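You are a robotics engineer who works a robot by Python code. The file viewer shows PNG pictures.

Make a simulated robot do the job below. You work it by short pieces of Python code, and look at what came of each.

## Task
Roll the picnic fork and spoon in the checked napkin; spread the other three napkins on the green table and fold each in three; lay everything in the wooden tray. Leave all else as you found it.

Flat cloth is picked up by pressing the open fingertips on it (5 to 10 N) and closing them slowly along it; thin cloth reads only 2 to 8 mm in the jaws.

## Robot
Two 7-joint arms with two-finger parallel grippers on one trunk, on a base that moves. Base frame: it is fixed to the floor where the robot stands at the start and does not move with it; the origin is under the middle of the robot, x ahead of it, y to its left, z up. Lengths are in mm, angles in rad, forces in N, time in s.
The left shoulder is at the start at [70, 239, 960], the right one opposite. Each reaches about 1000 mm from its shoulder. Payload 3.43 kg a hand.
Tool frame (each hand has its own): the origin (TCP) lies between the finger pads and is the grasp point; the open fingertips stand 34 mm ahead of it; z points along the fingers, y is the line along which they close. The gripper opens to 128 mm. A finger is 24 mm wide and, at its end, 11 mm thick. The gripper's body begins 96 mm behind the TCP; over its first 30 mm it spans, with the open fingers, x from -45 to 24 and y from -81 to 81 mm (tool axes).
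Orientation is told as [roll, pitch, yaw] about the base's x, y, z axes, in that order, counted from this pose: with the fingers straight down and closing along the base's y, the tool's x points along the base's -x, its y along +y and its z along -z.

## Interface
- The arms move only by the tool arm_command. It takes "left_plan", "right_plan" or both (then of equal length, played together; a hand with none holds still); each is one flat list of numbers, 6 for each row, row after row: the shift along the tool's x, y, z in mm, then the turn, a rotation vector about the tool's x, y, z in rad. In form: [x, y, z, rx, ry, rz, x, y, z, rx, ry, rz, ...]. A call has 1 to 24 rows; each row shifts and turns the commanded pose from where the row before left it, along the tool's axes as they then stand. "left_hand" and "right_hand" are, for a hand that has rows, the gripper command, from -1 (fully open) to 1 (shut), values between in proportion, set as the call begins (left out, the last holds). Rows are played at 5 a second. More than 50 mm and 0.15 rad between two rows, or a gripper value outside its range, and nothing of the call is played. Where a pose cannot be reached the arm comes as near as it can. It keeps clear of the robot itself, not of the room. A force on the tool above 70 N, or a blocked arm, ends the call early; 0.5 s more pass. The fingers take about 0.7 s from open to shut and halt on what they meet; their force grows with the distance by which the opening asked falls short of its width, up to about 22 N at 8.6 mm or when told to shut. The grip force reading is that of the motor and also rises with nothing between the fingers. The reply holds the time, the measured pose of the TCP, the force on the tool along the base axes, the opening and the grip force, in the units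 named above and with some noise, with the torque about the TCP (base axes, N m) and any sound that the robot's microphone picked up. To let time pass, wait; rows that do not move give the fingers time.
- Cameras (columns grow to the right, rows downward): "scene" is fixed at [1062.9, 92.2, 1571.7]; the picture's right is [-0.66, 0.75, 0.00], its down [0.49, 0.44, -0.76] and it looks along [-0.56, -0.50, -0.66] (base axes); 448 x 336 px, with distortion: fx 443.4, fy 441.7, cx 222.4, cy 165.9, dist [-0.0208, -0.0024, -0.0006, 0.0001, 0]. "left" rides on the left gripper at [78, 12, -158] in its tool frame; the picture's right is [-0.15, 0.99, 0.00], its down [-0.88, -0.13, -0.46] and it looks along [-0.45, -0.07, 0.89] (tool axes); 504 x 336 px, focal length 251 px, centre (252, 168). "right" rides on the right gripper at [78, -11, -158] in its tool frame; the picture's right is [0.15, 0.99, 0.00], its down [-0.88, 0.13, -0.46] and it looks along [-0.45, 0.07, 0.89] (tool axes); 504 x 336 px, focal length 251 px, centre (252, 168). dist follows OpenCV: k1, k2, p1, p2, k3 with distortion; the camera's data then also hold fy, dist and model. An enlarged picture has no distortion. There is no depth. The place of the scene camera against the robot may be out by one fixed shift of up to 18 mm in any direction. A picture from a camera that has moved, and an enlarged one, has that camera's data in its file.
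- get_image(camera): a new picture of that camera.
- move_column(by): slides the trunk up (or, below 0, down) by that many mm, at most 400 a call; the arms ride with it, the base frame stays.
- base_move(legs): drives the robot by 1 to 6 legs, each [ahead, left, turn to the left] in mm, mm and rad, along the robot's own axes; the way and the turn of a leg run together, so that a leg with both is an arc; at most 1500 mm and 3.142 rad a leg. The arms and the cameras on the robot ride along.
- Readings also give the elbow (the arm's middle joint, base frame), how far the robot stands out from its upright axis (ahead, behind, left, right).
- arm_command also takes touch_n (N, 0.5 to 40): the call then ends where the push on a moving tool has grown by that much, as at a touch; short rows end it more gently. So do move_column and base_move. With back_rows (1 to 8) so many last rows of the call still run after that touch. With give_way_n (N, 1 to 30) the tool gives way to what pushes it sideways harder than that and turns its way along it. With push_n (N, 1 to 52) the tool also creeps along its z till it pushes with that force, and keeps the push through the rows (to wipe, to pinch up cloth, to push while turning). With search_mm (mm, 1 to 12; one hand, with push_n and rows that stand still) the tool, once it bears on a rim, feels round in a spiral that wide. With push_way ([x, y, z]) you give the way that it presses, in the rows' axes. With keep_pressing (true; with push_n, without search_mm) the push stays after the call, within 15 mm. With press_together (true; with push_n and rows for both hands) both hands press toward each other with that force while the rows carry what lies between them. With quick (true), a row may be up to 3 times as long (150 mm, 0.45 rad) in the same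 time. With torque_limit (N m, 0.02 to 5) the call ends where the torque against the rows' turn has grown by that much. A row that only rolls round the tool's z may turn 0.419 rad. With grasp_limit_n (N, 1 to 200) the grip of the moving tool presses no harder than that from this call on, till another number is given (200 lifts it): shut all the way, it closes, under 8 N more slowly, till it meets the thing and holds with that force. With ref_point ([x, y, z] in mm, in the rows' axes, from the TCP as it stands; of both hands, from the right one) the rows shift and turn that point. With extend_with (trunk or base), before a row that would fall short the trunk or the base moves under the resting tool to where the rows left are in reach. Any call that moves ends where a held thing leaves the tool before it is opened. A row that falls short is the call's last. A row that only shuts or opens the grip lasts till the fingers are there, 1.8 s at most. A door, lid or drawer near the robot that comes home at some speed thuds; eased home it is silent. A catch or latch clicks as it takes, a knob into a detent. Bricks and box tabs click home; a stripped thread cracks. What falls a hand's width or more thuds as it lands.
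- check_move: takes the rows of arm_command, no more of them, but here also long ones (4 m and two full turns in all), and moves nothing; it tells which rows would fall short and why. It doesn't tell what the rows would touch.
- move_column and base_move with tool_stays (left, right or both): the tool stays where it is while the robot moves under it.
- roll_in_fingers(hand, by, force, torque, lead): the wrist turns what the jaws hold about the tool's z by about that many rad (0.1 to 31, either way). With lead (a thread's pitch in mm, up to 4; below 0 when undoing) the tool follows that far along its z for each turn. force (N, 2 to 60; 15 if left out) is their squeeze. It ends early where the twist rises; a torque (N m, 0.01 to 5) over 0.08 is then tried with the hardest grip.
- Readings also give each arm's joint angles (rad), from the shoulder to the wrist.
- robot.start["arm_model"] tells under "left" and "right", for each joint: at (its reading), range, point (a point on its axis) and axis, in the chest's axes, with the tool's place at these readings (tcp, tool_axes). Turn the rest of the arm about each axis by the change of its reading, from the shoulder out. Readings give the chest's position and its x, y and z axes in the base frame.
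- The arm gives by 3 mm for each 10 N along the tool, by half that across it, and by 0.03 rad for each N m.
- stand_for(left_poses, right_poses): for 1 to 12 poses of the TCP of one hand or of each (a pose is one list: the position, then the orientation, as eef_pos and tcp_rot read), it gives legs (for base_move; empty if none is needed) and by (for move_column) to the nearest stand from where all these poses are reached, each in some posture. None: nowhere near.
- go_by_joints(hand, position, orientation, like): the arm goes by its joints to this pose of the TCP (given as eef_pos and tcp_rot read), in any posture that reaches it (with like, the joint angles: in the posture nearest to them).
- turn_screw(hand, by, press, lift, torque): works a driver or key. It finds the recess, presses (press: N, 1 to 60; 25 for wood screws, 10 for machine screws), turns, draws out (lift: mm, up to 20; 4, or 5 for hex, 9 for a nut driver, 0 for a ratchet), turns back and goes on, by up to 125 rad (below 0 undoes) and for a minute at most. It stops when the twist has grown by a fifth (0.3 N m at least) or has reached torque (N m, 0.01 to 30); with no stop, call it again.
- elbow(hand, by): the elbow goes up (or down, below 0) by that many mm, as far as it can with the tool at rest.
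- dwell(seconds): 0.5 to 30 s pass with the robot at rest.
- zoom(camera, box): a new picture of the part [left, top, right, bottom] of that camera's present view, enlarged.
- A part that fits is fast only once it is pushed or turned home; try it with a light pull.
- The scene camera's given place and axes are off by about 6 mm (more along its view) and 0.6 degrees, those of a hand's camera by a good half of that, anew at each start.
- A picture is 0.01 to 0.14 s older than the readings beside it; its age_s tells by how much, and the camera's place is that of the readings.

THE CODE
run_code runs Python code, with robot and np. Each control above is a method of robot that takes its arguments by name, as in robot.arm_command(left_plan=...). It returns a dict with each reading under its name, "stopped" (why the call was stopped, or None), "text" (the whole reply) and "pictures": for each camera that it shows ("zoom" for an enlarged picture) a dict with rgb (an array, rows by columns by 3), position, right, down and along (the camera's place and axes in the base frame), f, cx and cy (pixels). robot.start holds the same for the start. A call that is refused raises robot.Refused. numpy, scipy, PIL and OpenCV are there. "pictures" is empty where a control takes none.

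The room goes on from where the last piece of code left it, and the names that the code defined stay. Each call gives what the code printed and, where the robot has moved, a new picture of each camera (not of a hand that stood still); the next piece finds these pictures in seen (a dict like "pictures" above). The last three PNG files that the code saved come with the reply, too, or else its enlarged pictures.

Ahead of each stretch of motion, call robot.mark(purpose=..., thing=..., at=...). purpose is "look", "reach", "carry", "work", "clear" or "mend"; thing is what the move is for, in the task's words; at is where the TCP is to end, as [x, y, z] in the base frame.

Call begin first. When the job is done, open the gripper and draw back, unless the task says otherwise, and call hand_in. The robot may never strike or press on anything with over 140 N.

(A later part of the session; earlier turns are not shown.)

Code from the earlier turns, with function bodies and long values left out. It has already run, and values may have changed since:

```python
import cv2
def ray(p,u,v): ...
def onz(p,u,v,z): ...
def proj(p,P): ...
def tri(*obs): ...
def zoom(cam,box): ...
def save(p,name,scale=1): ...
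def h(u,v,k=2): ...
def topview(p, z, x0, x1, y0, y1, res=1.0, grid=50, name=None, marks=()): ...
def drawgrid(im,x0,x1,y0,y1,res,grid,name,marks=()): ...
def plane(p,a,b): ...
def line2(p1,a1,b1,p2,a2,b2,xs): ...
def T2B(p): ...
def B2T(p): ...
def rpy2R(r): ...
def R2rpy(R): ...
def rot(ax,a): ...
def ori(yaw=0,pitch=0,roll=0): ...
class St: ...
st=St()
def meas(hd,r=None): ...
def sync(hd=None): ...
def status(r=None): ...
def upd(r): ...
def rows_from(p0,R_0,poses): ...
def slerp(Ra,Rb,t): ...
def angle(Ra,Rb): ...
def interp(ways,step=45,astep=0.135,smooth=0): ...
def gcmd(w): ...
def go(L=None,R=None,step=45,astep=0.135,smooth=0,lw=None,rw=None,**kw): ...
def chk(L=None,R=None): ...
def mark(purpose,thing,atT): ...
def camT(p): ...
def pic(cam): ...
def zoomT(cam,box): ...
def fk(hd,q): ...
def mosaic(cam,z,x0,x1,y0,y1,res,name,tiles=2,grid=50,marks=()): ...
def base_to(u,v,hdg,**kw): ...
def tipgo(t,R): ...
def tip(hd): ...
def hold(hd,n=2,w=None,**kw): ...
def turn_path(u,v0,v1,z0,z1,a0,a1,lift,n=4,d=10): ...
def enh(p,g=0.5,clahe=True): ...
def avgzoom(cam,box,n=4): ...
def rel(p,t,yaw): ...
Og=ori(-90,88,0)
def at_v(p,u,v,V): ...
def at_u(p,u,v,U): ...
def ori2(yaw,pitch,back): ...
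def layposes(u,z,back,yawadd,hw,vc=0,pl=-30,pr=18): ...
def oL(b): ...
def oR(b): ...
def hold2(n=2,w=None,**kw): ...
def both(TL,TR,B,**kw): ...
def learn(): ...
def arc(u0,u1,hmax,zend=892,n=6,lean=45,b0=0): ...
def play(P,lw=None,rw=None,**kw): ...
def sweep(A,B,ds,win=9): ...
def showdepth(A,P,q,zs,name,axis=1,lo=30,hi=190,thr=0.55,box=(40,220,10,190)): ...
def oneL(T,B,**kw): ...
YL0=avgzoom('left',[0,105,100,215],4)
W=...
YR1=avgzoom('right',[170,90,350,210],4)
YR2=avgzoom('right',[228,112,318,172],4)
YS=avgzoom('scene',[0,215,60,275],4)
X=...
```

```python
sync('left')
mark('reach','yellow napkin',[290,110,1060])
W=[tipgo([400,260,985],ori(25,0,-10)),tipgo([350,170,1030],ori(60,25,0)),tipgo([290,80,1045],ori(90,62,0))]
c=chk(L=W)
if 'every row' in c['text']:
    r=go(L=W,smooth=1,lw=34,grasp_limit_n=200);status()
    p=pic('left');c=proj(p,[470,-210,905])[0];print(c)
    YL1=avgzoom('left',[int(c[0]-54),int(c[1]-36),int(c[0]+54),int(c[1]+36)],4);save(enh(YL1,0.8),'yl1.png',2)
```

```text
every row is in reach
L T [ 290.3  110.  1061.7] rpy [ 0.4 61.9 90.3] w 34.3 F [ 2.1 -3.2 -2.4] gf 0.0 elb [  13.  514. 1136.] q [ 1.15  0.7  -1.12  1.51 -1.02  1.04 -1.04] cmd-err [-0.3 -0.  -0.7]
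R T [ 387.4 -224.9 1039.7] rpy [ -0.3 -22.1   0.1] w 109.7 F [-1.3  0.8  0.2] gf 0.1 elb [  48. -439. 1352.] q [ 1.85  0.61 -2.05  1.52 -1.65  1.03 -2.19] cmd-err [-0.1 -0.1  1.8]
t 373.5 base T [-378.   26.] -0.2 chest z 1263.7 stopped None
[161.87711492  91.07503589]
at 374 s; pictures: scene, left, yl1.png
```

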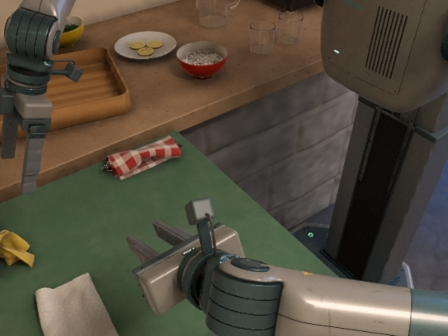

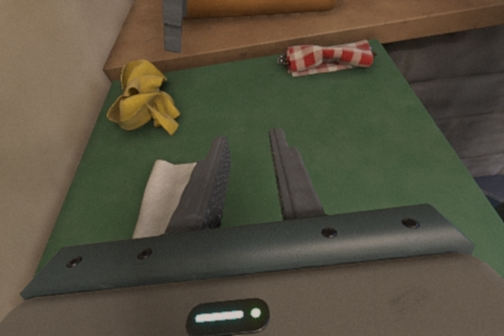

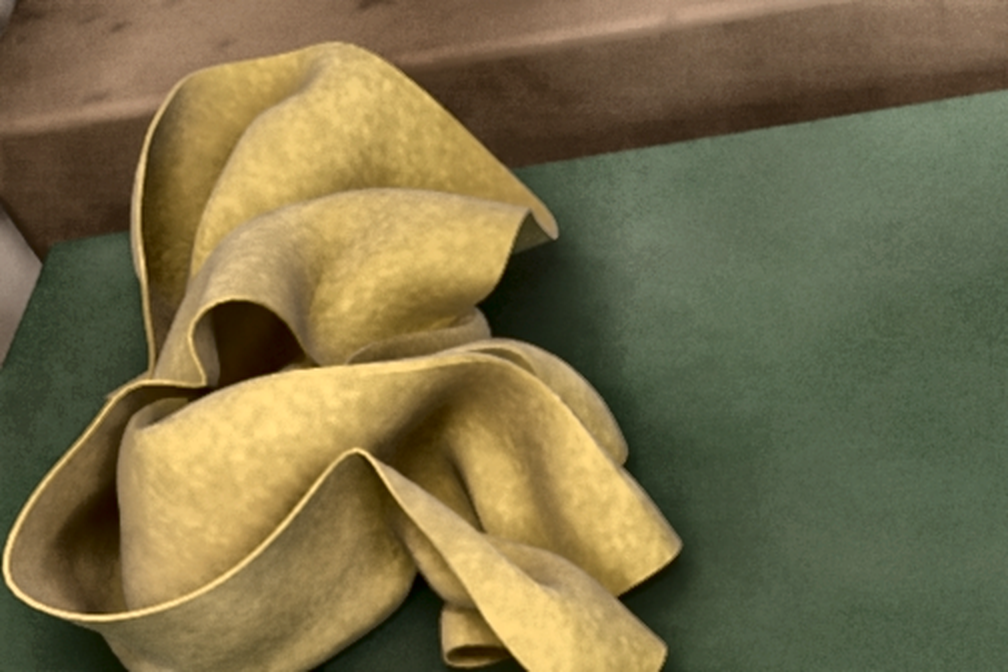

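```python
YL2=avgzoom('left',[135,60,189,96],6);save(enh(YL2,0.8),'yl2.png',2)
YL3=avgzoom('left',[130,98,190,138],6);save(enh(YL3,0.8),'yl3.png',2)
YR3=avgzoom('right',[222,118,282,158],6);save(enh(YR3,0.8),'yr3.png',2)
```

```text
at 374 s; pictures: yl2.png, yl3.png, yr3.png
```

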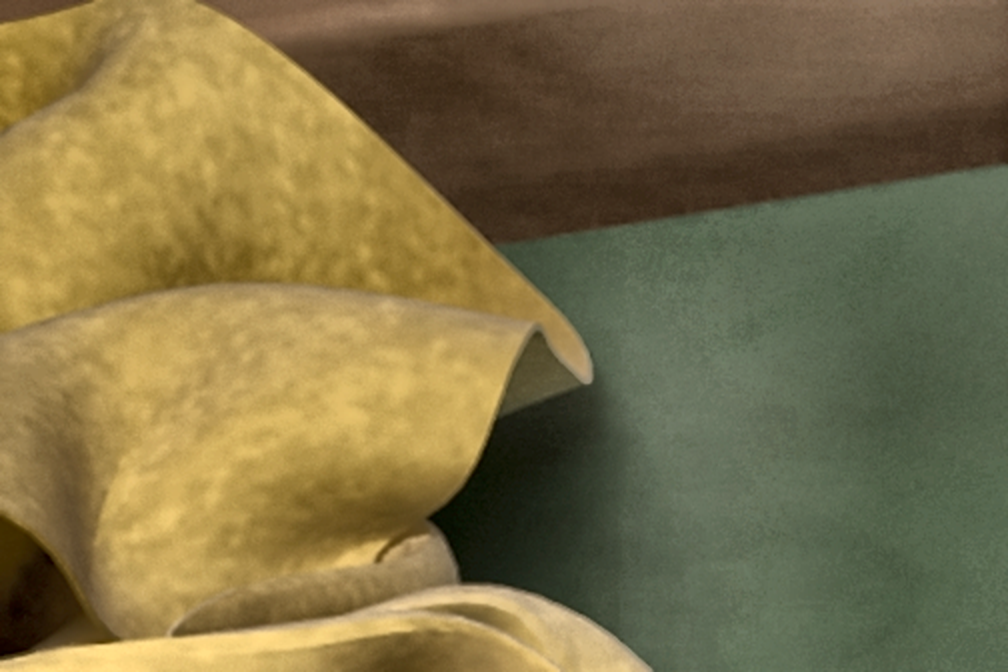

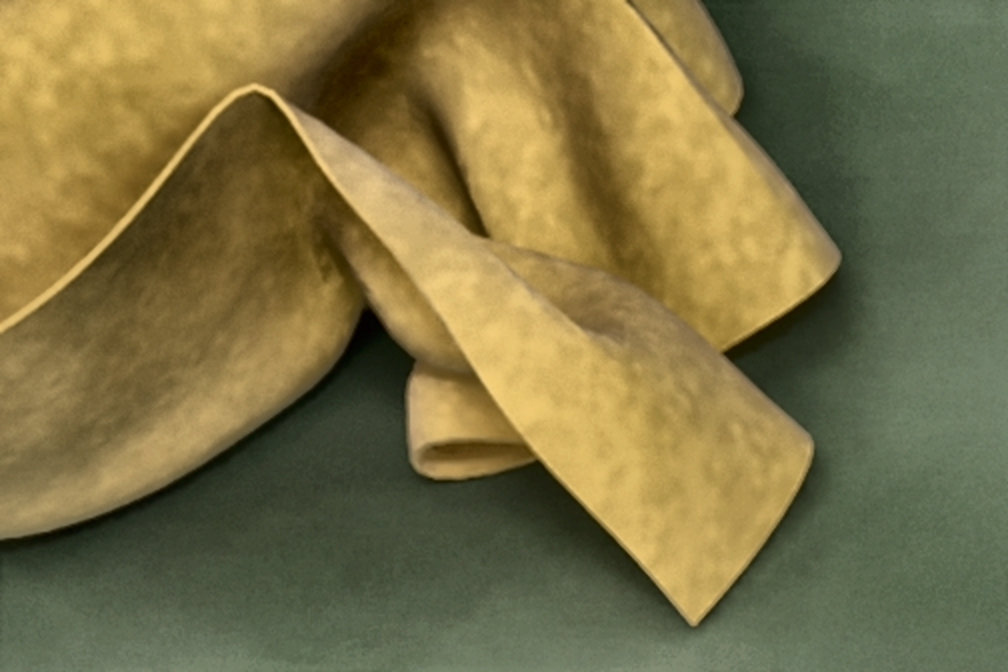

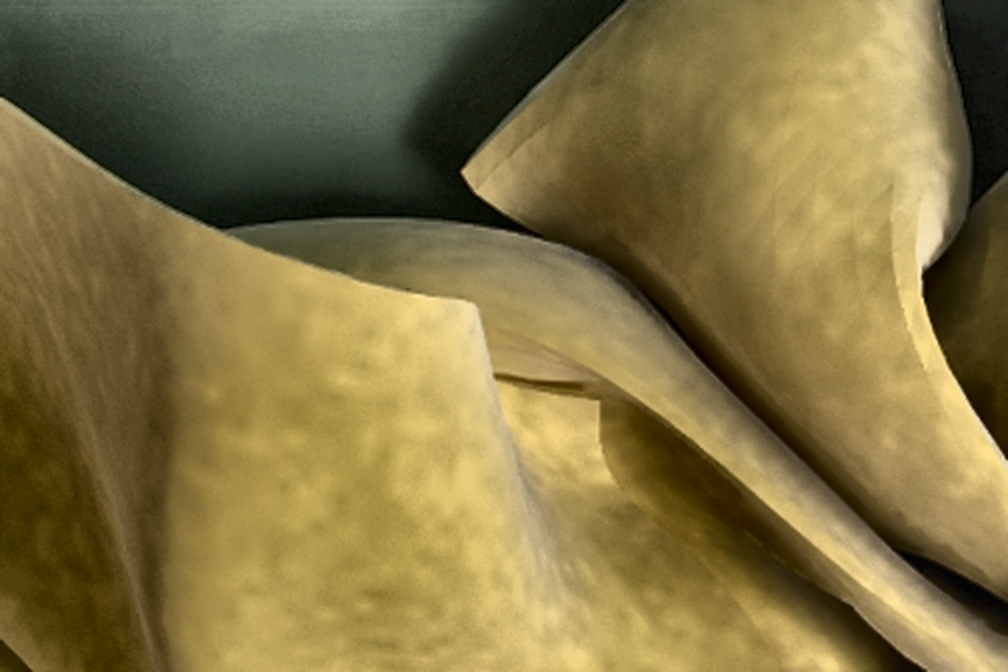

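```python
def curve_tri(pa,ptsa,pb,ptsb):
    ptsb=np.array(ptsb,float);t=np.linspace(0,len(ptsb)-1,200)
    B=np.stack([np.interp(t,np.arange(len(ptsb)),ptsb[:,k]) for k in (0,1)],1)
    out=[]
    for a in ptsa:
        best=min(((tri((pa,*h(*a)),(pb,*h(*b)))) for b in B),key=lambda x:x[1][0])
        out.append(best[0]);print(a,np.round(best[0],1),round(best[1][0],2))
    return np.array(out)
H=curve_tri(YL3,[(695,625),(650,573),(600,520),(525,445),(460,350),(400,265),(320,170),(255,88)],YR1,[(943,160),(941,190),(932,225),(900,268),(830,320),(752,378)])
print()
G=curve_tri(YL3,[(760,545),(812,455)],YR1,[(943,160),(925,135),(905,118),(875,110),(850,115)])
YR4=avgzoom('right',[285,100,345,160],6);save(enh(YR4,0.8),'yr4.png',2)
for u,v in [(810,440),(410,385),(420,470),(530,460),(720,350),(840,260)]: print((u,v),np.round(onz(YL3,*h(u,v),882)))
```

```text
(695, 625) [ 448.7 -109.1  882. ] 0.84
(650, 573) [ 450.2 -110.3  888.9] 0.04
(600, 520) [ 452.9 -111.8  896.3] 0.05
(525, 445) [ 458.  -115.7  904.5] 0.07
(460, 350) [ 462.7 -122.8  912.5] 0.03
(400, 265) [ 468.  -130.7  918.1] 0.08
(320, 170) [ 475.3 -140.1  924.2] 0.01
(255, 88) [ 481.2 -148.   929.5] 0.07

(760, 545) [ 446.2 -128.7  872.8] 0.0
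(812, 455) [ 434.4 -125.2  889. ] 0.67
(810, 440) [ 438. -135.  882.]
(410, 385) [ 487. -153.  882.]
(420, 470) [ 483. -139.  882.]
(530, 460) [ 470. -138.  882.]
(720, 350) [ 450. -151.  882.]
(840, 260) [ 437. -164.  882.]
at 374 s; pictures: yr4.png
```

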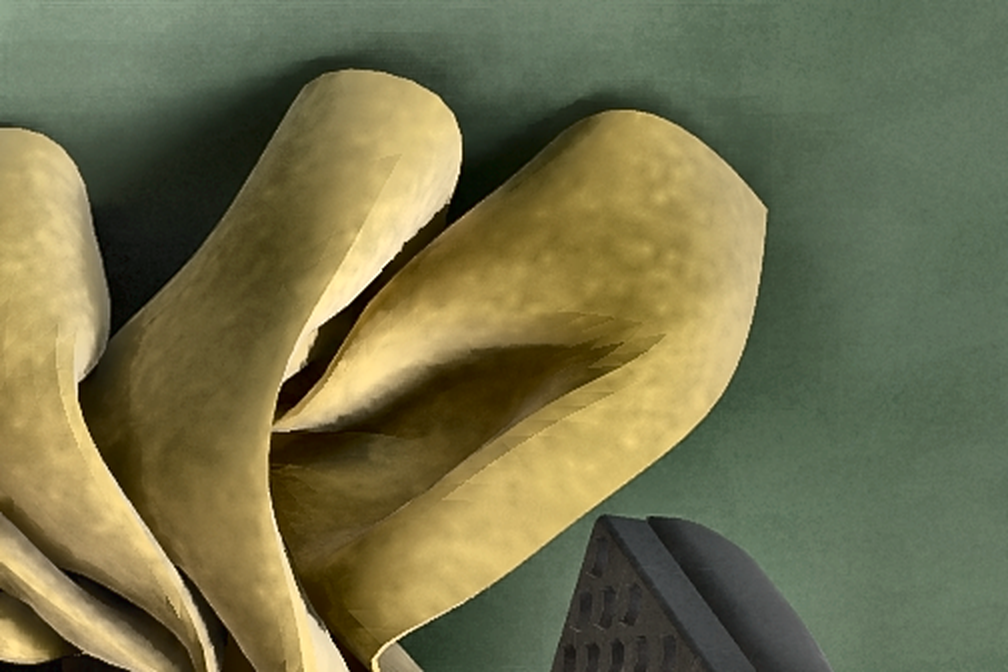

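```python
for yaw,pit,rol in [(90,55,0),(100,55,0),(105,55,0),(110,55,0),(100,50,8),(100,50,-8),(105,45,0),(105,60,0)]:
    Rg=ori(yaw,pit,rol);t=np.array([455,-122,890.])
    print((yaw,pit,rol),np.round(Rg[:,2],2),np.round(Rg[:,1],2),end=' ')
    c=chk(L=[tipgo(t-60*Rg[:,2]+[0,0,10],Rg),tipgo(t,Rg)])
print(st.last['chest'] if 'chest' in st.last else list(st.last.keys()))
```

```text
(90, 55, 0) [-0.   -0.82 -0.57] [-1.  0.  0.] left hand would fall short: row 1, 2 (row 1: the arm is stretched; short by 30.0 mm and 0.017 rad; no clear posture reaches the last pose from here; it does with the base 100.0 mm ahead and 0.0 to the left and the trunk moved by -150.0; it does with the tool turned by [-0.07, -0.297, 0.436] rad about the base axes; with extend_with the robot looks for a place from which the rows are in reach)
(100, 55, 0) [ 0.14 -0.81 -0.57] [-0.98 -0.17  0.  ] left hand would fall short: row 2 (row 2: the arm is stretched; short by 17.0 mm and 0.0 rad; the last pose is in reach with the trunk moved by -50.0 mm; with extend_with the robot looks for a place from which the rows are in reach)
(105, 55, 0) [ 0.21 -0.79 -0.57] [-0.97 -0.26  0.  ] every row is in reach
(110, 55, 0) [ 0.28 -0.77 -0.57] [-0.94 -0.34  0.  ] every row is in reach
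(100, 50, 8) [-0.01 -0.77 -0.64] [-0.99 -0.07  0.09] left hand would fall short: row 1, 2 (row 1: the arm is stretched; short by 28.0 mm and 0.017 rad; no clear posture reaches the last pose from here; it does with the base 100.0 mm ahead and 0.0 to the left and the trunk moved by -150.0; it does with the tool turned by [-0.017, -0.332, 0.401] rad about the base axes; with extend_with the robot looks for a place from which the rows are in reach)
(100, 50, -8) [ 0.27 -0.72 -0.64] [-0.96 -0.28 -0.09] every row is in reach
(105, 45, 0) [ 0.18 -0.68 -0.71] [-0.97 -0.26  0.  ] every row is in reach
(105, 60, 0) [ 0.22 -0.84 -0.5 ] [-0.97 -0.26  0.  ] every row is in reach
['stopped', 'text', 'time_s', 'left_eef_pos', 'left_tcp_rot', 'left_wrist_force', 'left_wrist_torque', 'left_width', 'left_gripper_force', 'left_joint angles', 'left_elbow', 'right_eef_pos', 'right_tcp_rot', 'right_wrist_force', 'right_wrist_torque', 'right_width', 'right_gripper_force', 'right_joint angles', 'right_elbow', 'trunk travel left (down, up)', 'robot x, y, heading', 'stands out', 'chest position', 'chest axes', 'pictures', 'arm_model', "left joints allow a turn about the tool's z of", "right joints allow a turn about the tool's z of", 'stopped in row 9 (right hand)', 'left_mean force', 'right_mean force', 'taken', 'right hand out of reach, approached as far as the arm can', 'left hand out of reach, approached as far as the arm can']
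at 374 s; pictures: scene
```

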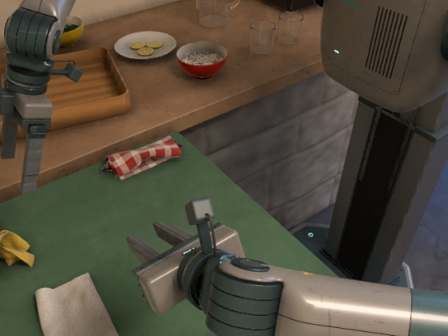

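```python
Rg=ori(105,52,0);tg=np.array([452,-126,890.5])
mark('reach','yellow napkin',tipgo(tg,Rg)[0])
WL=[tipgo([340,20,1005],ori(96,58)),tipgo([400,-35,965],ori(102,54)),tipgo(tg-50*Rg[:,2],Rg)]
WR=[tipgo([300,-225,1050],ori(-30,5)),tipgo([190,-190,1085],ori(-65,50)),tipgo([95,-130,1110],Og)]
c=chk(L=WL,R=WR)
if 'every row' in c['text']:
    r=go(L=WL,R=WR,smooth=1,lw=42,rw=34,grasp_limit_n=200);status();learn()
    p=pic('left');c=proj(p,[452,-122,895])[0];print(c)
    YL4=avgzoom('left',[int(c[0]-75),int(c[1]-50),int(c[0]+75),int(c[1]+50)],3)
    im=enh(YL4,0.8).copy();im=cv2.resize(im,None,fx=2,fy=2,interpolation=cv2.INTER_CUBIC)
    for s in (-1,1):
        P=[tg+s*y*Rg[:,1]+x*Rg[:,0] for x,y in ((-12,21),(12,21),(12,32),(-12,32))]
        cv2.polylines(im,[np.int32(proj(YL4,P)*2)],True,(255,0,0),1)
    for q in proj(YL4,H)*2: cv2.circle(im,(int(q[0]),int(q[1])),3,(0,255,255),1)
    save(im,'yl4.png')
```

```text
every row is in reach
L T [436.9 -62.2 941.6] rpy [  0.4  52.  105.3] w 42.2 F [ 1.9 -3.  -1.8] gf 0.0 elb [  96.  291. 1126.] q [ 1.22  0.14 -1.27  0.81 -1.27  0.86 -0.98] cmd-err [-2.   0.1  0.6]
R T [  95.  -164.  1108.1] rpy [  1.1  87.6 -89.1] w 34.5 F [0.9 0.8 0. ] gf 0.0 elb [-151. -615. 1219.] q [ 1.31  1.25 -1.68  2.05 -0.01  0.76 -1.93] cmd-err [-0.   0.   3.1]
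t 378.9 base T [-378.   26.] -0.2 chest z 1263.6 stopped None
[253.36476234 128.21844135]
at 379 s; pictures: scene, right, left, yl4.png
```

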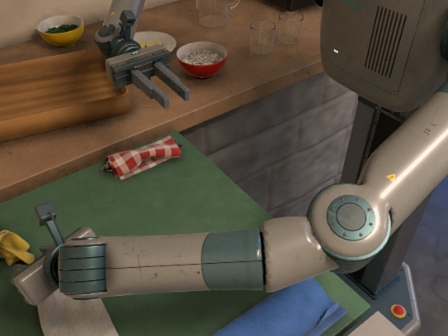

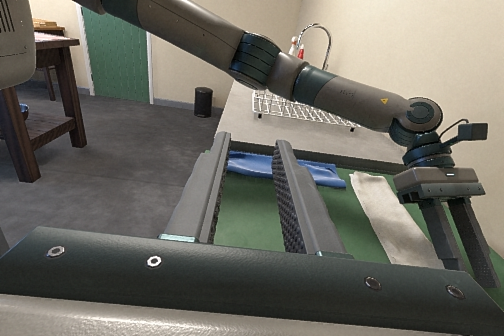

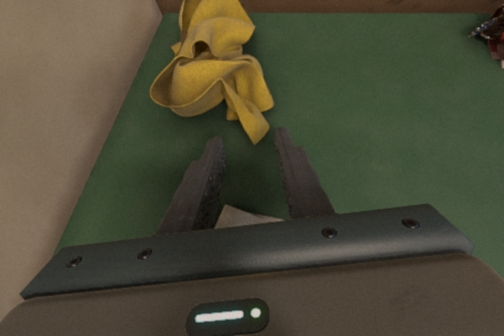

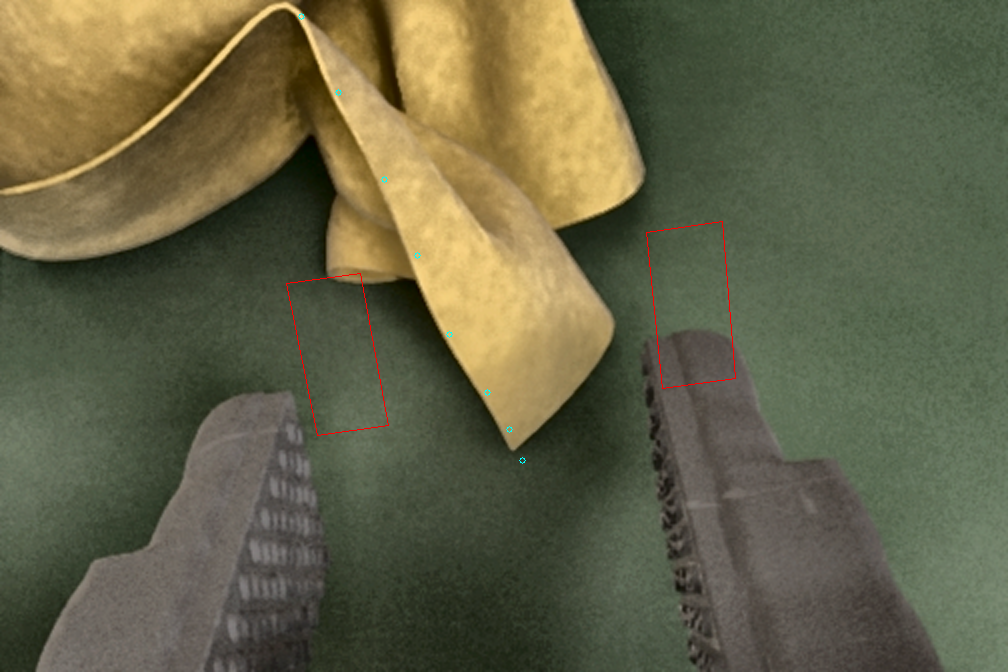

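```python
tg=np.array([452,-128,891.])
r=go(L=[tipgo(tg-20*Rg[:,2]+st.off['left'],Rg),tipgo(tg+st.off['left'],Rg)],step=30);status()
r=hold('left',6,w=0,grasp_limit_n=20);status()
save(enh(avgzoom('left',[175,70,325,170],3),0.8),'z.png',2)
```

```text
L T [ 444.9 -102.2  911.8] rpy [  0.5  52.  105.3] w 42.2 F [ 1.9 -3.1 -1.3] gf 0.1 elb [  94.  224. 1122.] q [ 1.21 -0.02 -1.23  0.55 -1.24  0.87 -1.13] cmd-err [-1.9  0.2  0.7]
R T [  94.9 -163.4 1108.3] rpy [  1.4  87.6 -88.7] w 34.5 F [0.8 0.1 0.1] gf 0.0 elb [-151. -615. 1219.] q [ 1.32  1.25 -1.68  2.05 -0.01  0.76 -1.92] cmd-err [ 0.1 -0.5  2.9]
t 380.2 base T [-378.   26.] -0.2 chest z 1263.6 stopped None
L T [ 445.2 -101.9  911.6] rpy [  0.6  51.9 105.3] w 2.0 F [ 2.5 -3.4 -1.6] gf 21.6 elb [  94.  223. 1123.] q [ 1.21 -0.02 -1.23  0.55 -1.24  0.87 -1.13] cmd-err [-2.2 -0.1  0.9]
R T [  95.  -164.  1108.2] rpy [  1.3  87.6 -88.9] w 34.5 F [ 0.9 -0.   0.4] gf 0.0 elb [-151. -615. 1219.] q [ 1.31  1.25 -1.68  2.05 -0.01  0.76 -1.92] cmd-err [-0.  0.  3.]
t 382.1 base T [-378.   26.] -0.2 chest z 1263.6 stopped None
at 382 s; pictures: scene, left, z.png
```

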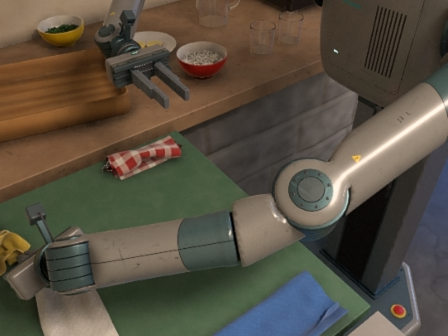

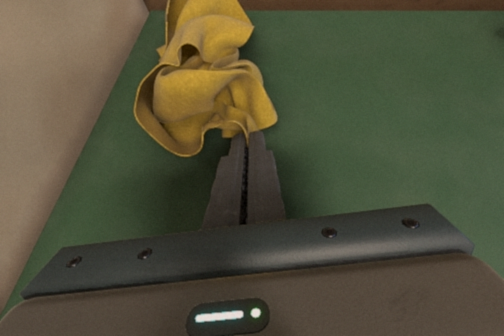

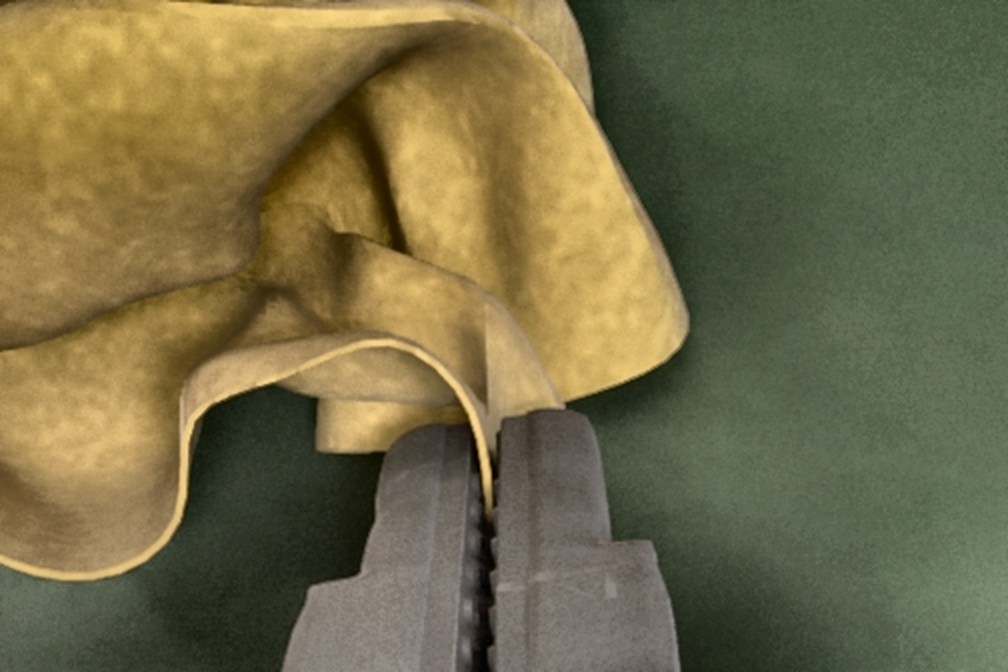

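```python
mark('carry','yellow napkin',[110,95,1405])
W=[tipgo([440,-135,990],ori(105,48)),tipgo([385,-140,1150],ori(103,35)),tipgo([290,-85,1300],ori(98,10)),tipgo([190,20,1370],ori(93,-15)),tipgo([110,110,1375],ori(90,-30))]
c=chk(L=W)
if 'every row' in c['text']:
    r=go(L=W+[W[-1]]*2,step=40,smooth=1);status()
    save(enh(pic('right'),0.8),'r.png',2);save(enh(pic('scene'),0.8),'s.png',2)
```

```text
every row is in reach
L T [ 112.1   92.8 1405. ] rpy [  0.4 -30.1  89.7] w 2.0 F [ 0.6  1.4 -1.7] gf 22.4 elb [ -78.  260. 1624.] q [ 2.61  0.06 -2.09  1.47 -0.76  1.9  -0.56] cmd-err [-2.1  0.2 -0.6]
R T [  95.1 -163.8 1108.2] rpy [  1.1  87.6 -89.1] w 34.5 F [0.9 0.3 0.1] gf 0.1 elb [-151. -615. 1218.] q [ 1.32  1.25 -1.68  2.04 -0.01  0.76 -1.92] cmd-err [-0.1 -0.2  3. ]
t 387.5 base T [-378.   26.] -0.2 chest z 1262.2 stopped None
at 389 s; pictures: scene, left, r.png, s.png
```

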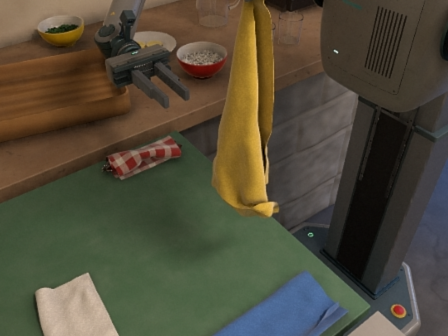

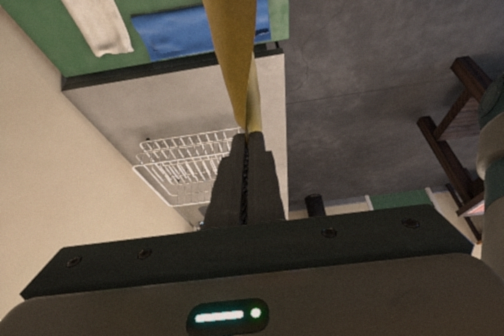

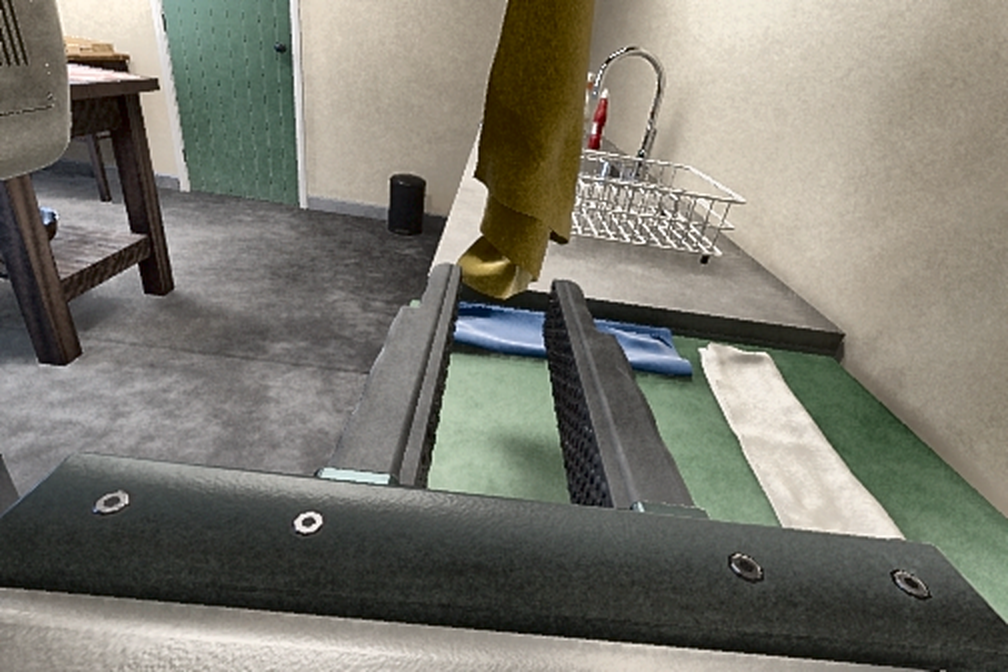

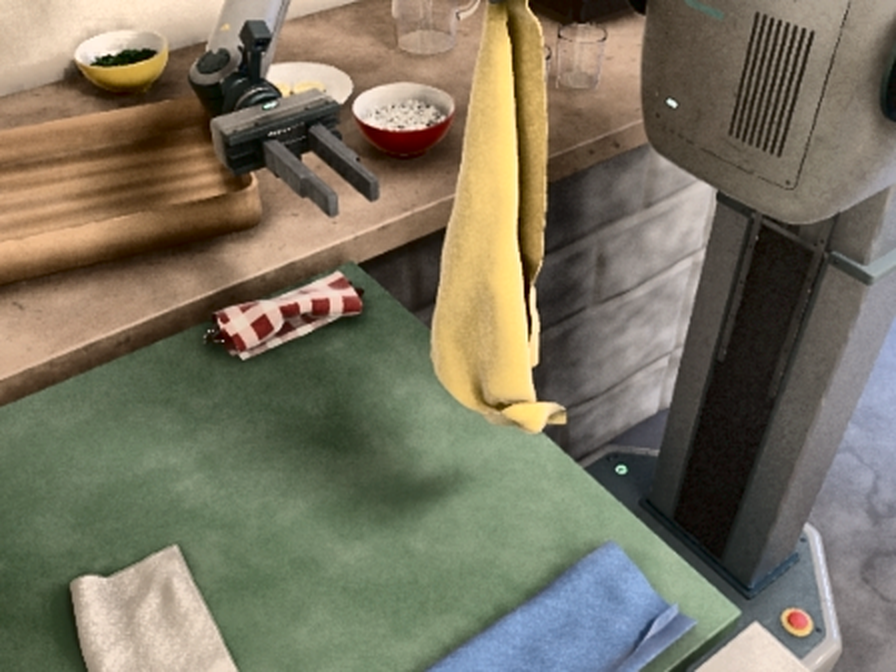

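```python
HR=avgzoom('right',[170,30,365,160],6);save(enh(HR,0.5),'hr.png',2)
HS=avgzoom('scene',[180,120,313,220],6);save(enh(HS,0.7),'hs.png',2)
HS2=avgzoom('scene',[160,0,340,135],6);save(enh(HS2,0.7),'hs2.png',2)
tH=tip('left');print(tH)
```

```text
[ 111.96829996  109.83180964 1375.5797068 ]
at 392 s; pictures: hr.png, hs.png, hs2.png
```

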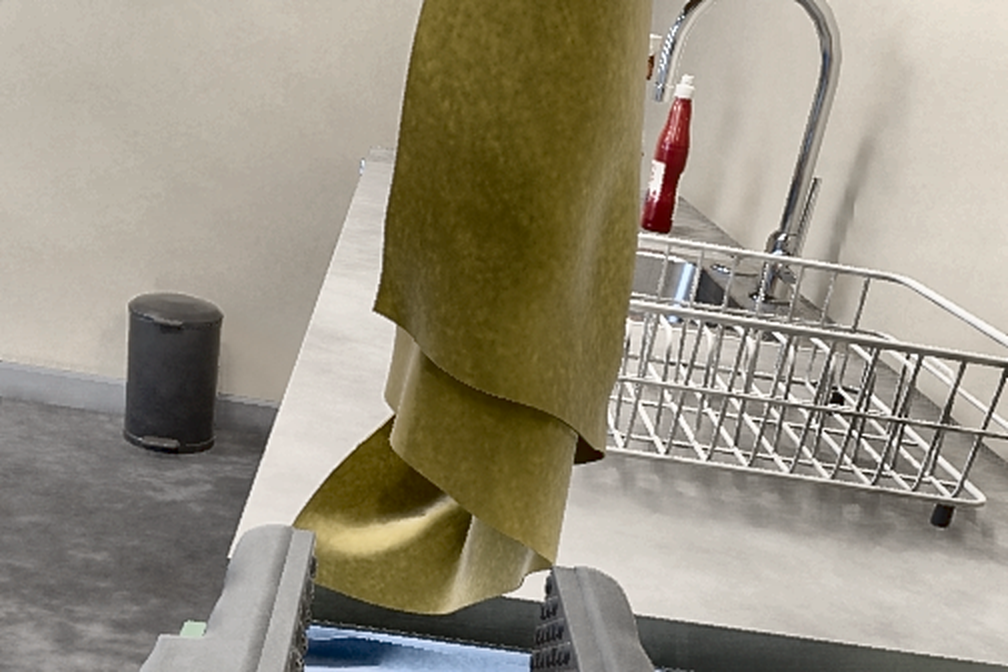

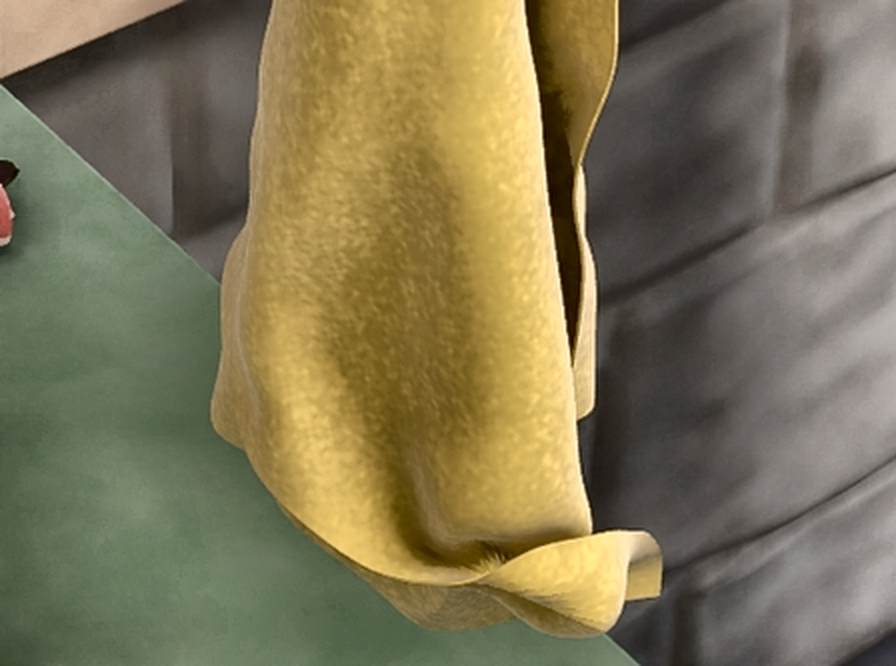

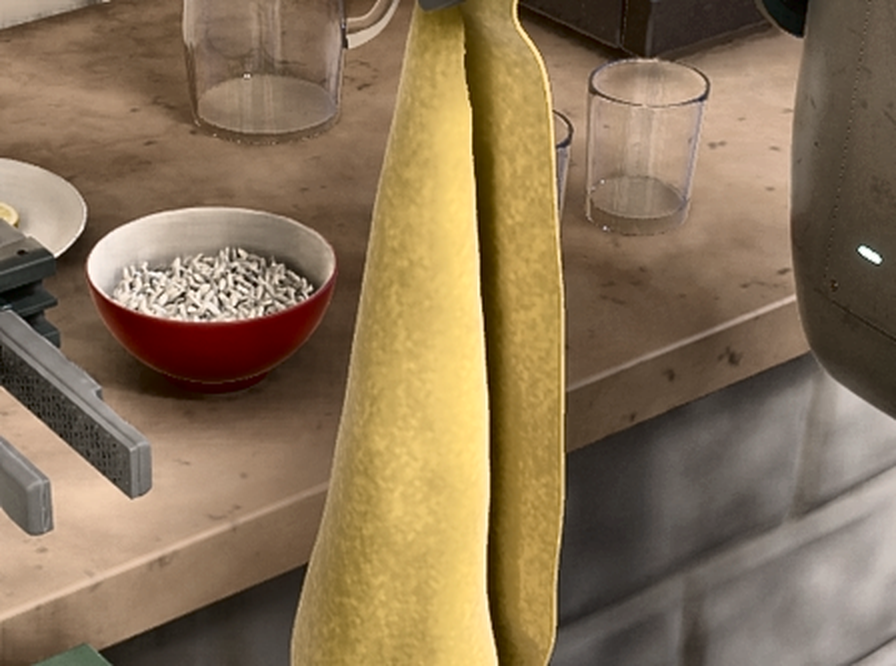

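```python
for v in (60,80,100,120,140):
    X=at_v(HR,*h(375,310),v);print(v,np.round(X),np.round(proj(HS,X)*2))
E=curve_tri(HR,[(375,310),(383,260),(392,190),(402,100),(420,5)],HS,[(575,230),(580,190),(583,160),(597,125),(612,85),(617,40),(618,0)])
```

```text
60 [  80.   60. 1110.] [[435. 164.]]
80 [  80.   80. 1105.] [[485. 217.]]
100 [  80.  100. 1101.] [[535. 272.]]
120 [  79.  120. 1096.] [[587. 327.]]
140 [  79.  140. 1092.] [[641. 385.]]
(375, 310) [  73.8   99.8 1105. ] 7.07
(383, 260) [  77.7  108.2 1116.3] 2.8
(392, 190) [  79.9  113.7 1134.7] 0.01
(402, 100) [  79.5  118.  1160. ] 0.02
(420, 5) [  81.2  123.  1185.8] 0.02
at 392 s; pictures: none, as the robot has not moved
```

```python
mark('reach','yellow napkin',[110,-50,1112])
WL=[tipgo([110,110,1375],ori(y,-30)) for y in (125,160,195)]
WR=[tipgo([100,-100,1112],Og),tipgo([105,-60,1114],Og),tipgo([110,-20,1115],Og)]
c=chk(L=WL,R=WR)
if 'every row' in c['text']:
    r=go(L=WL+[WL[-1]]*3,R=WR+[WR[-1]]*3,astep=0.125);status();learn()
    HR2=avgzoom('right',[140,10,365,160],5);save(enh(HR2,0.5),'hr.png',2)
    HS3=avgzoom('scene',[170,110,316,220],5);save(enh(HS3,0.7),'hs.png',2)
    print(tip('left'),tip('right'))
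```

```text
every row is in reach
L T [ 129.   113.8 1405. ] rpy [  -0.1  -30.4 -165. ] w 2.0 F [ 0.5  1.1 -0.9] gf 22.3 elb [ -41.  336. 1590.] q [ 2.5   0.23 -2.32  1.26 -0.17  1.87  0.97] cmd-err [-2.5  0.6 -0.6]
R T [ 110.7  -53.7 1112.8] rpy [  1.1  87.6 -89. ] w 34.5 F [ 1.1 -0.4  0. ] gf 0.1 elb [ -69. -569. 1199.] q [ 1.32  1.03 -1.66  2.1   0.02  0.48 -1.92] cmd-err [-0.7 -0.2  3.4]
t 395.7 base T [-378.   25.] -0.2 chest z 1263.0 stopped None
[ 112.30927308  109.43687675 1375.68182104] [ 110.697236    -19.75933716 1111.37959503]
at 397 s; pictures: scene, right, left, hr.png, hs.png
```

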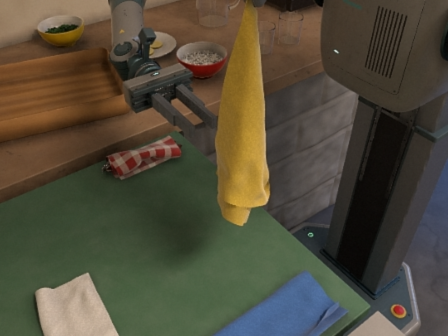

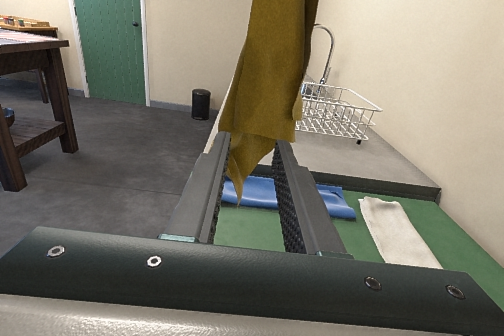

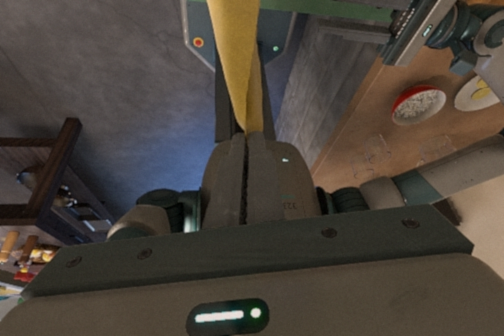

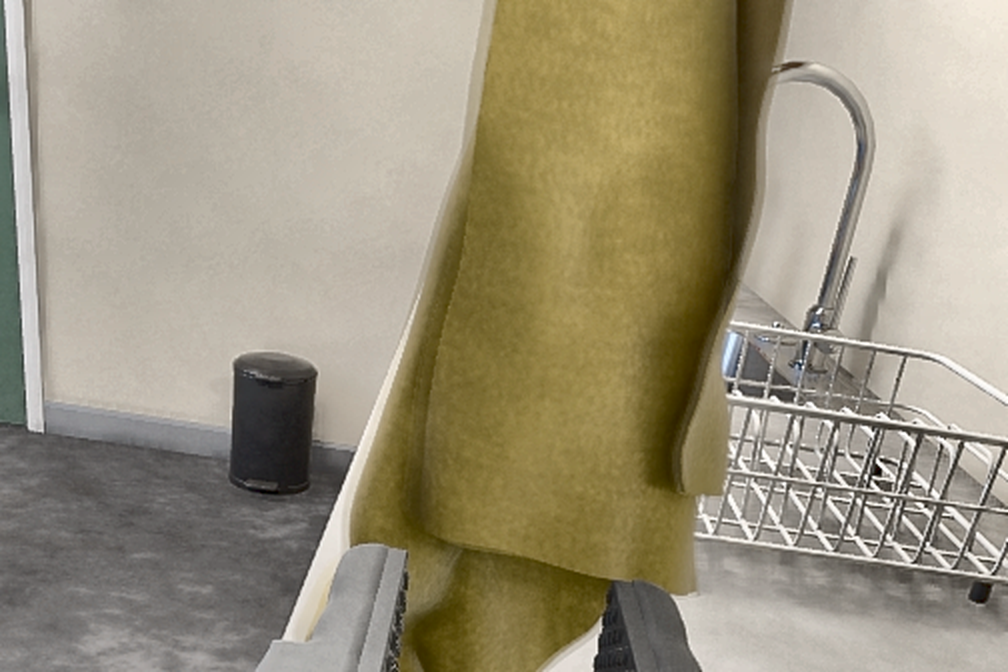

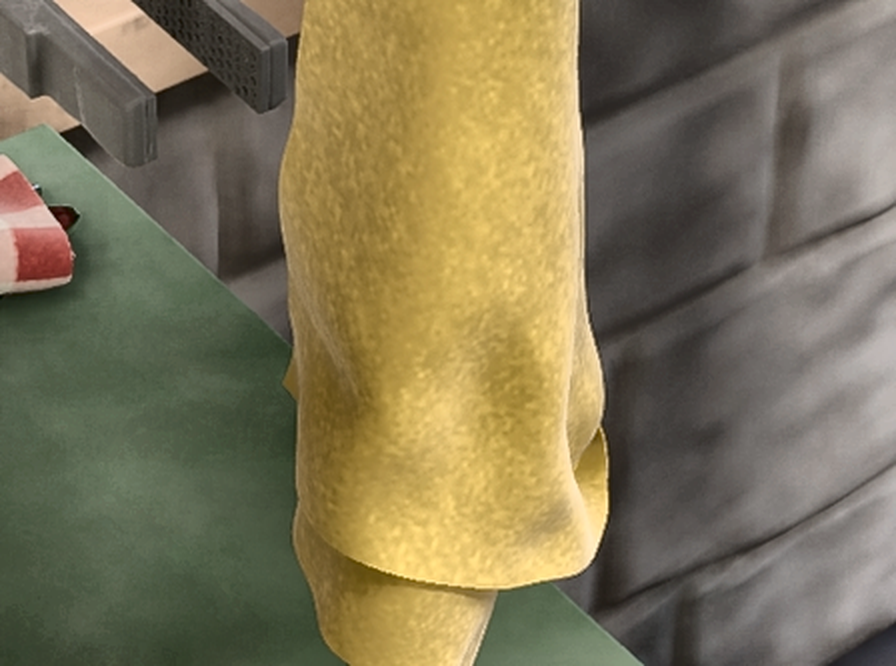

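```python
HRr=rel(HR,tH,89.7);HSr=rel(HS,tH,89.7)
print(tri((HR2,*h(683,493)),(HS3,*h(283,383))))
print(tri((HR2,*h(683,493)),(HRr,*h(375,310))))
E=curve_tri(HR2,[(683,493),(677,450),(705,360),(735,270),(757,190),(763,120),(785,20)],HRr,[(375,310),(383,260),(392,190),(402,100),(420,5),(440,-100),(460,-200)])
HR3=avgzoom('right',[265,55,335,135],6);save(enh(HR3,0.5),'hr.png',2)
save(enh(avgzoom('right',[190,0,370,120],4),0.5),'hr2.png',2)
```

```text
(array([ 159.98470923,   87.02440664, 1106.13086061]), [0.6146631741380952, 0.6146631741380395])
(array([ 160.49468989,   88.75987486, 1106.54550895]), [1.2036448688202213, 1.2036448688195636])
(683, 493) [ 160.5   88.8 1106.5] 1.2
(677, 450) [ 156.6   88.5 1116.8] 0.01
(705, 360) [ 158.7   89.2 1140.9] 0.12
(735, 270) [ 161.    89.5 1163.3] 0.12
(757, 190) [ 162.1   91.1 1181.6] 0.02
(763, 120) [ 159.7   91.5 1196.4] 0.05
(785, 20) [ 159.7   93.  1216.7] 0.14
at 397 s; pictures: hr.png, hr2.png
```

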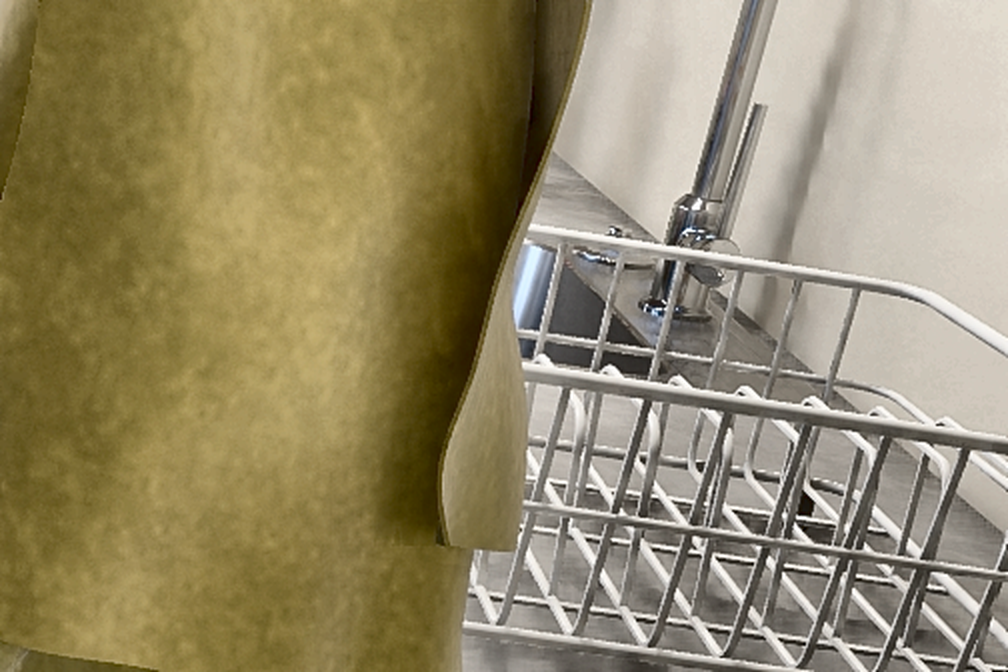

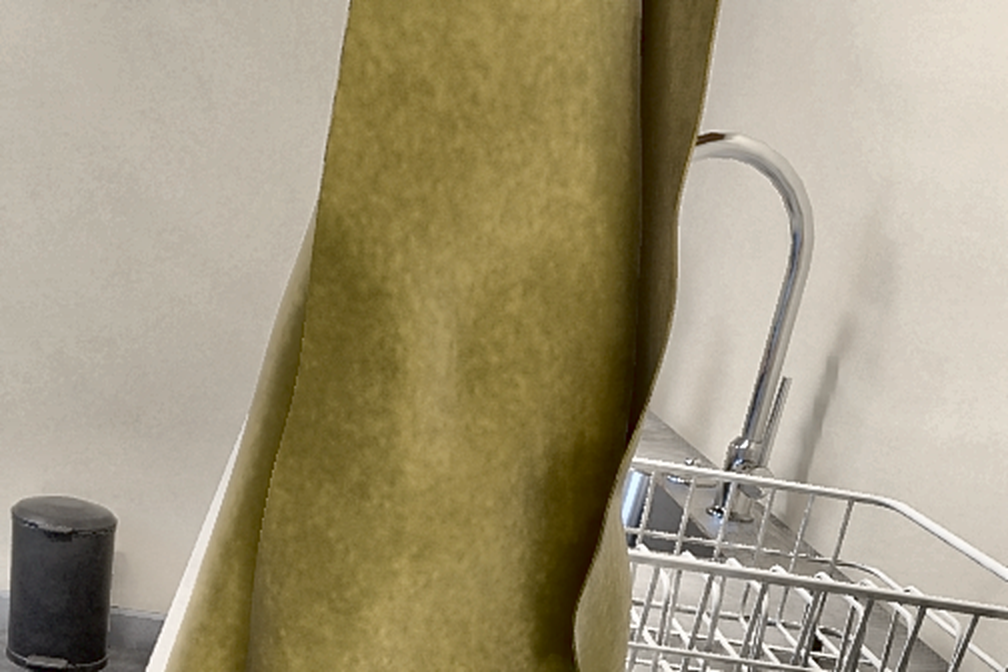

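```python
F=curve_tri(HR2,[(430,535),(470,548),(520,560),(560,568),(600,577),(695,595)],HRr,[(385,398),(396,412),(390,440),(410,465),(470,513),(555,565)])
print()
Fl=curve_tri(HRr,[(400,325),(420,348),(440,370),(480,392),(520,405),(570,425),(605,455)],HS3,[(283,383),(295,400),(295,500),(330,545),(400,575),(480,588),(560,580),(600,545)])
print(tri((HR3,*h(515,550)),(HRr,*h(420,348))),tri((HR3,*h(515,550)),(HRr,*h(440,370))),tri((HR3,*h(515,550)),(HRr,*h(400,325))))
```

```text
(430, 535) [  97.6   83.4 1074.7] 10.41
(470, 548) [ 108.1   85.1 1074.8] 7.47
(520, 560) [ 121.4   87.4 1075.7] 4.31
(560, 568) [ 132.3   89.2 1076.6] 1.97
(600, 577) [ 144.1   94.6 1075.4] 0.0
(695, 595) [ 175.8  109.8 1068.6] 0.95

(400, 325) [ 163.2   97.9 1105.7] 0.12
(420, 348) [ 169.4  106.4 1102. ] 0.02
(440, 370) [ 175.   114.3 1098.6] 0.18
(480, 392) [ 177.5  127.2 1095.6] 0.03
(520, 405) [ 174.5  138.6 1093.6] 0.01
(570, 425) [ 160.   151.9 1087.1] 0.05
(605, 455) [ 123.   160.  1070.2] 0.84
(array([ 175.85014027,  107.34862797, 1102.14644823]), [1.474167640959235, 1.4741676409590936]) (array([ 178.08422165,  114.89738812, 1098.86503483]), [0.4932899513630112, 0.49328995136319276]) (array([ 173.54385433,   99.64657994, 1105.59938406]), [2.5762679817359593, 2.576267981735893])
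at 397 s; pictures: none, as the robot has not moved
```

```python
cY=np.array([158.5,88.5,1121.]);a=np.radians(32);d=np.array([np.sin(a),np.cos(a),0]);n=np.array([np.cos(a),-np.sin(a),0])
Rt=ori(-122.5,88,0);print(Rt[:,2])
mark('reach','yellow napkin',cY+6*n-8*d)
W=[tipgo(cY+6*n-60*d+st.off['right'],ori(-110,88)),tipgo(cY+6*n-18*d+st.off['right'],Rt)]
c=chk(R=W+[tipgo(cY+6*n+30*d,Rt)])
if 'every row' in c['text']:
    r=go(R=W+[W[-1]]*2,astep=0.11,rw=22,grasp_limit_n=200);status();print(tip('right'),(tip('right')-cY)@np.array([d,n,[0,0,1]]).T)
    HR4=avgzoom('right',[190,70,320,170],5);save(enh(HR4,0.5),'hr.png',2)
```

```text
[ 0.5369723   0.84287767 -0.0348995 ]
every row is in reach
L T [ 128.9  114.3 1405.1] rpy [  -0.1  -30.4 -165.1] w 2.0 F [ 0.4  0.9 -1. ] gf 22.2 elb [ -41.  336. 1589.] q [ 2.5   0.23 -2.32  1.25 -0.17  1.87  0.97] cmd-err [-2.4  0.1 -0.7]
R T [ 135.7   42.  1121.5] rpy [   3.4   87.6 -119.2] w 22.4 F [ 0.1  1.6 -0.6] gf 0.1 elb [ -34. -486. 1073.] q [ 0.94  0.75 -1.28  2.41 -0.01 -0.6  -2.04] cmd-err [-0.5 -0.9  4.1]
t 399.5 base T [-378.   25.] -0.2 chest z 1262.5 stopped None
[ 153.96751191   70.65280284 1120.08181055] [-17.53713433   5.61380569  -0.91818945]
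at 400 s; pictures: scene, right, hr.png
```

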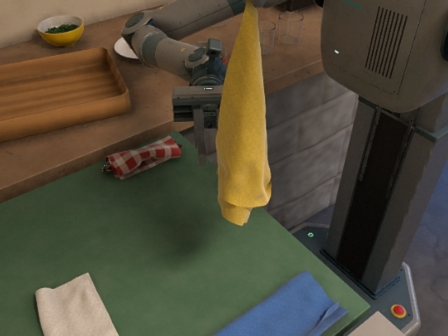

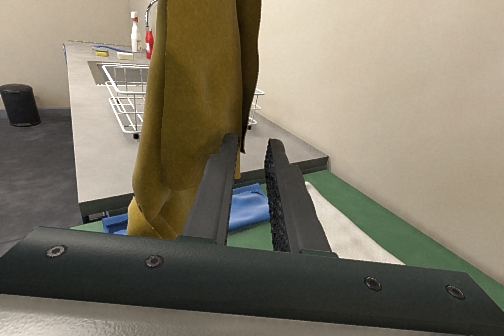

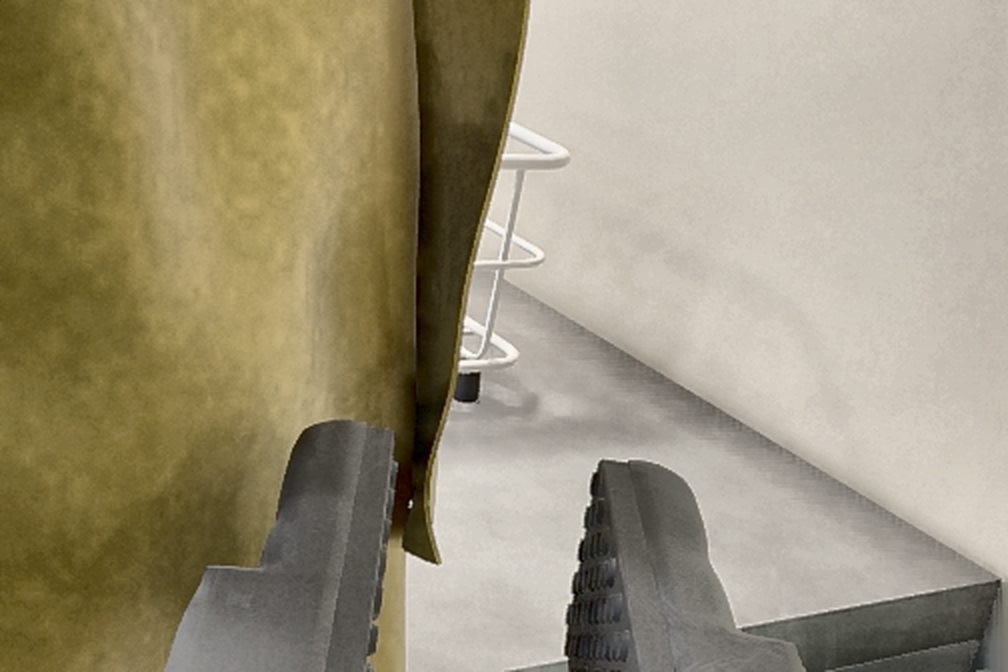

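```python
learn()
W=[tipgo(cY+6*n+5*d+st.off['right'],Rt),tipgo(cY+5*n+30*d+st.off['right'],Rt)]
r=go(R=W+[W[-1]],step=12);print(tip('right'),(tip('right')-cY)@np.array([d,n,[0,0,1]]).T)
HR5=avgzoom('right',[180,80,330,200],5);save(enh(HR5,0.5),'hr.png',2)
HS5=avgzoom('scene',[170,100,290,190],5);save(enh(HS5,0.7),'hs.png',2)
```

```text
[ 178.93185358  111.34721826 1120.58291788] [30.20277277  5.22001344 -0.41708212]
at 402 s; pictures: scene, right, hr.png, hs.png
```

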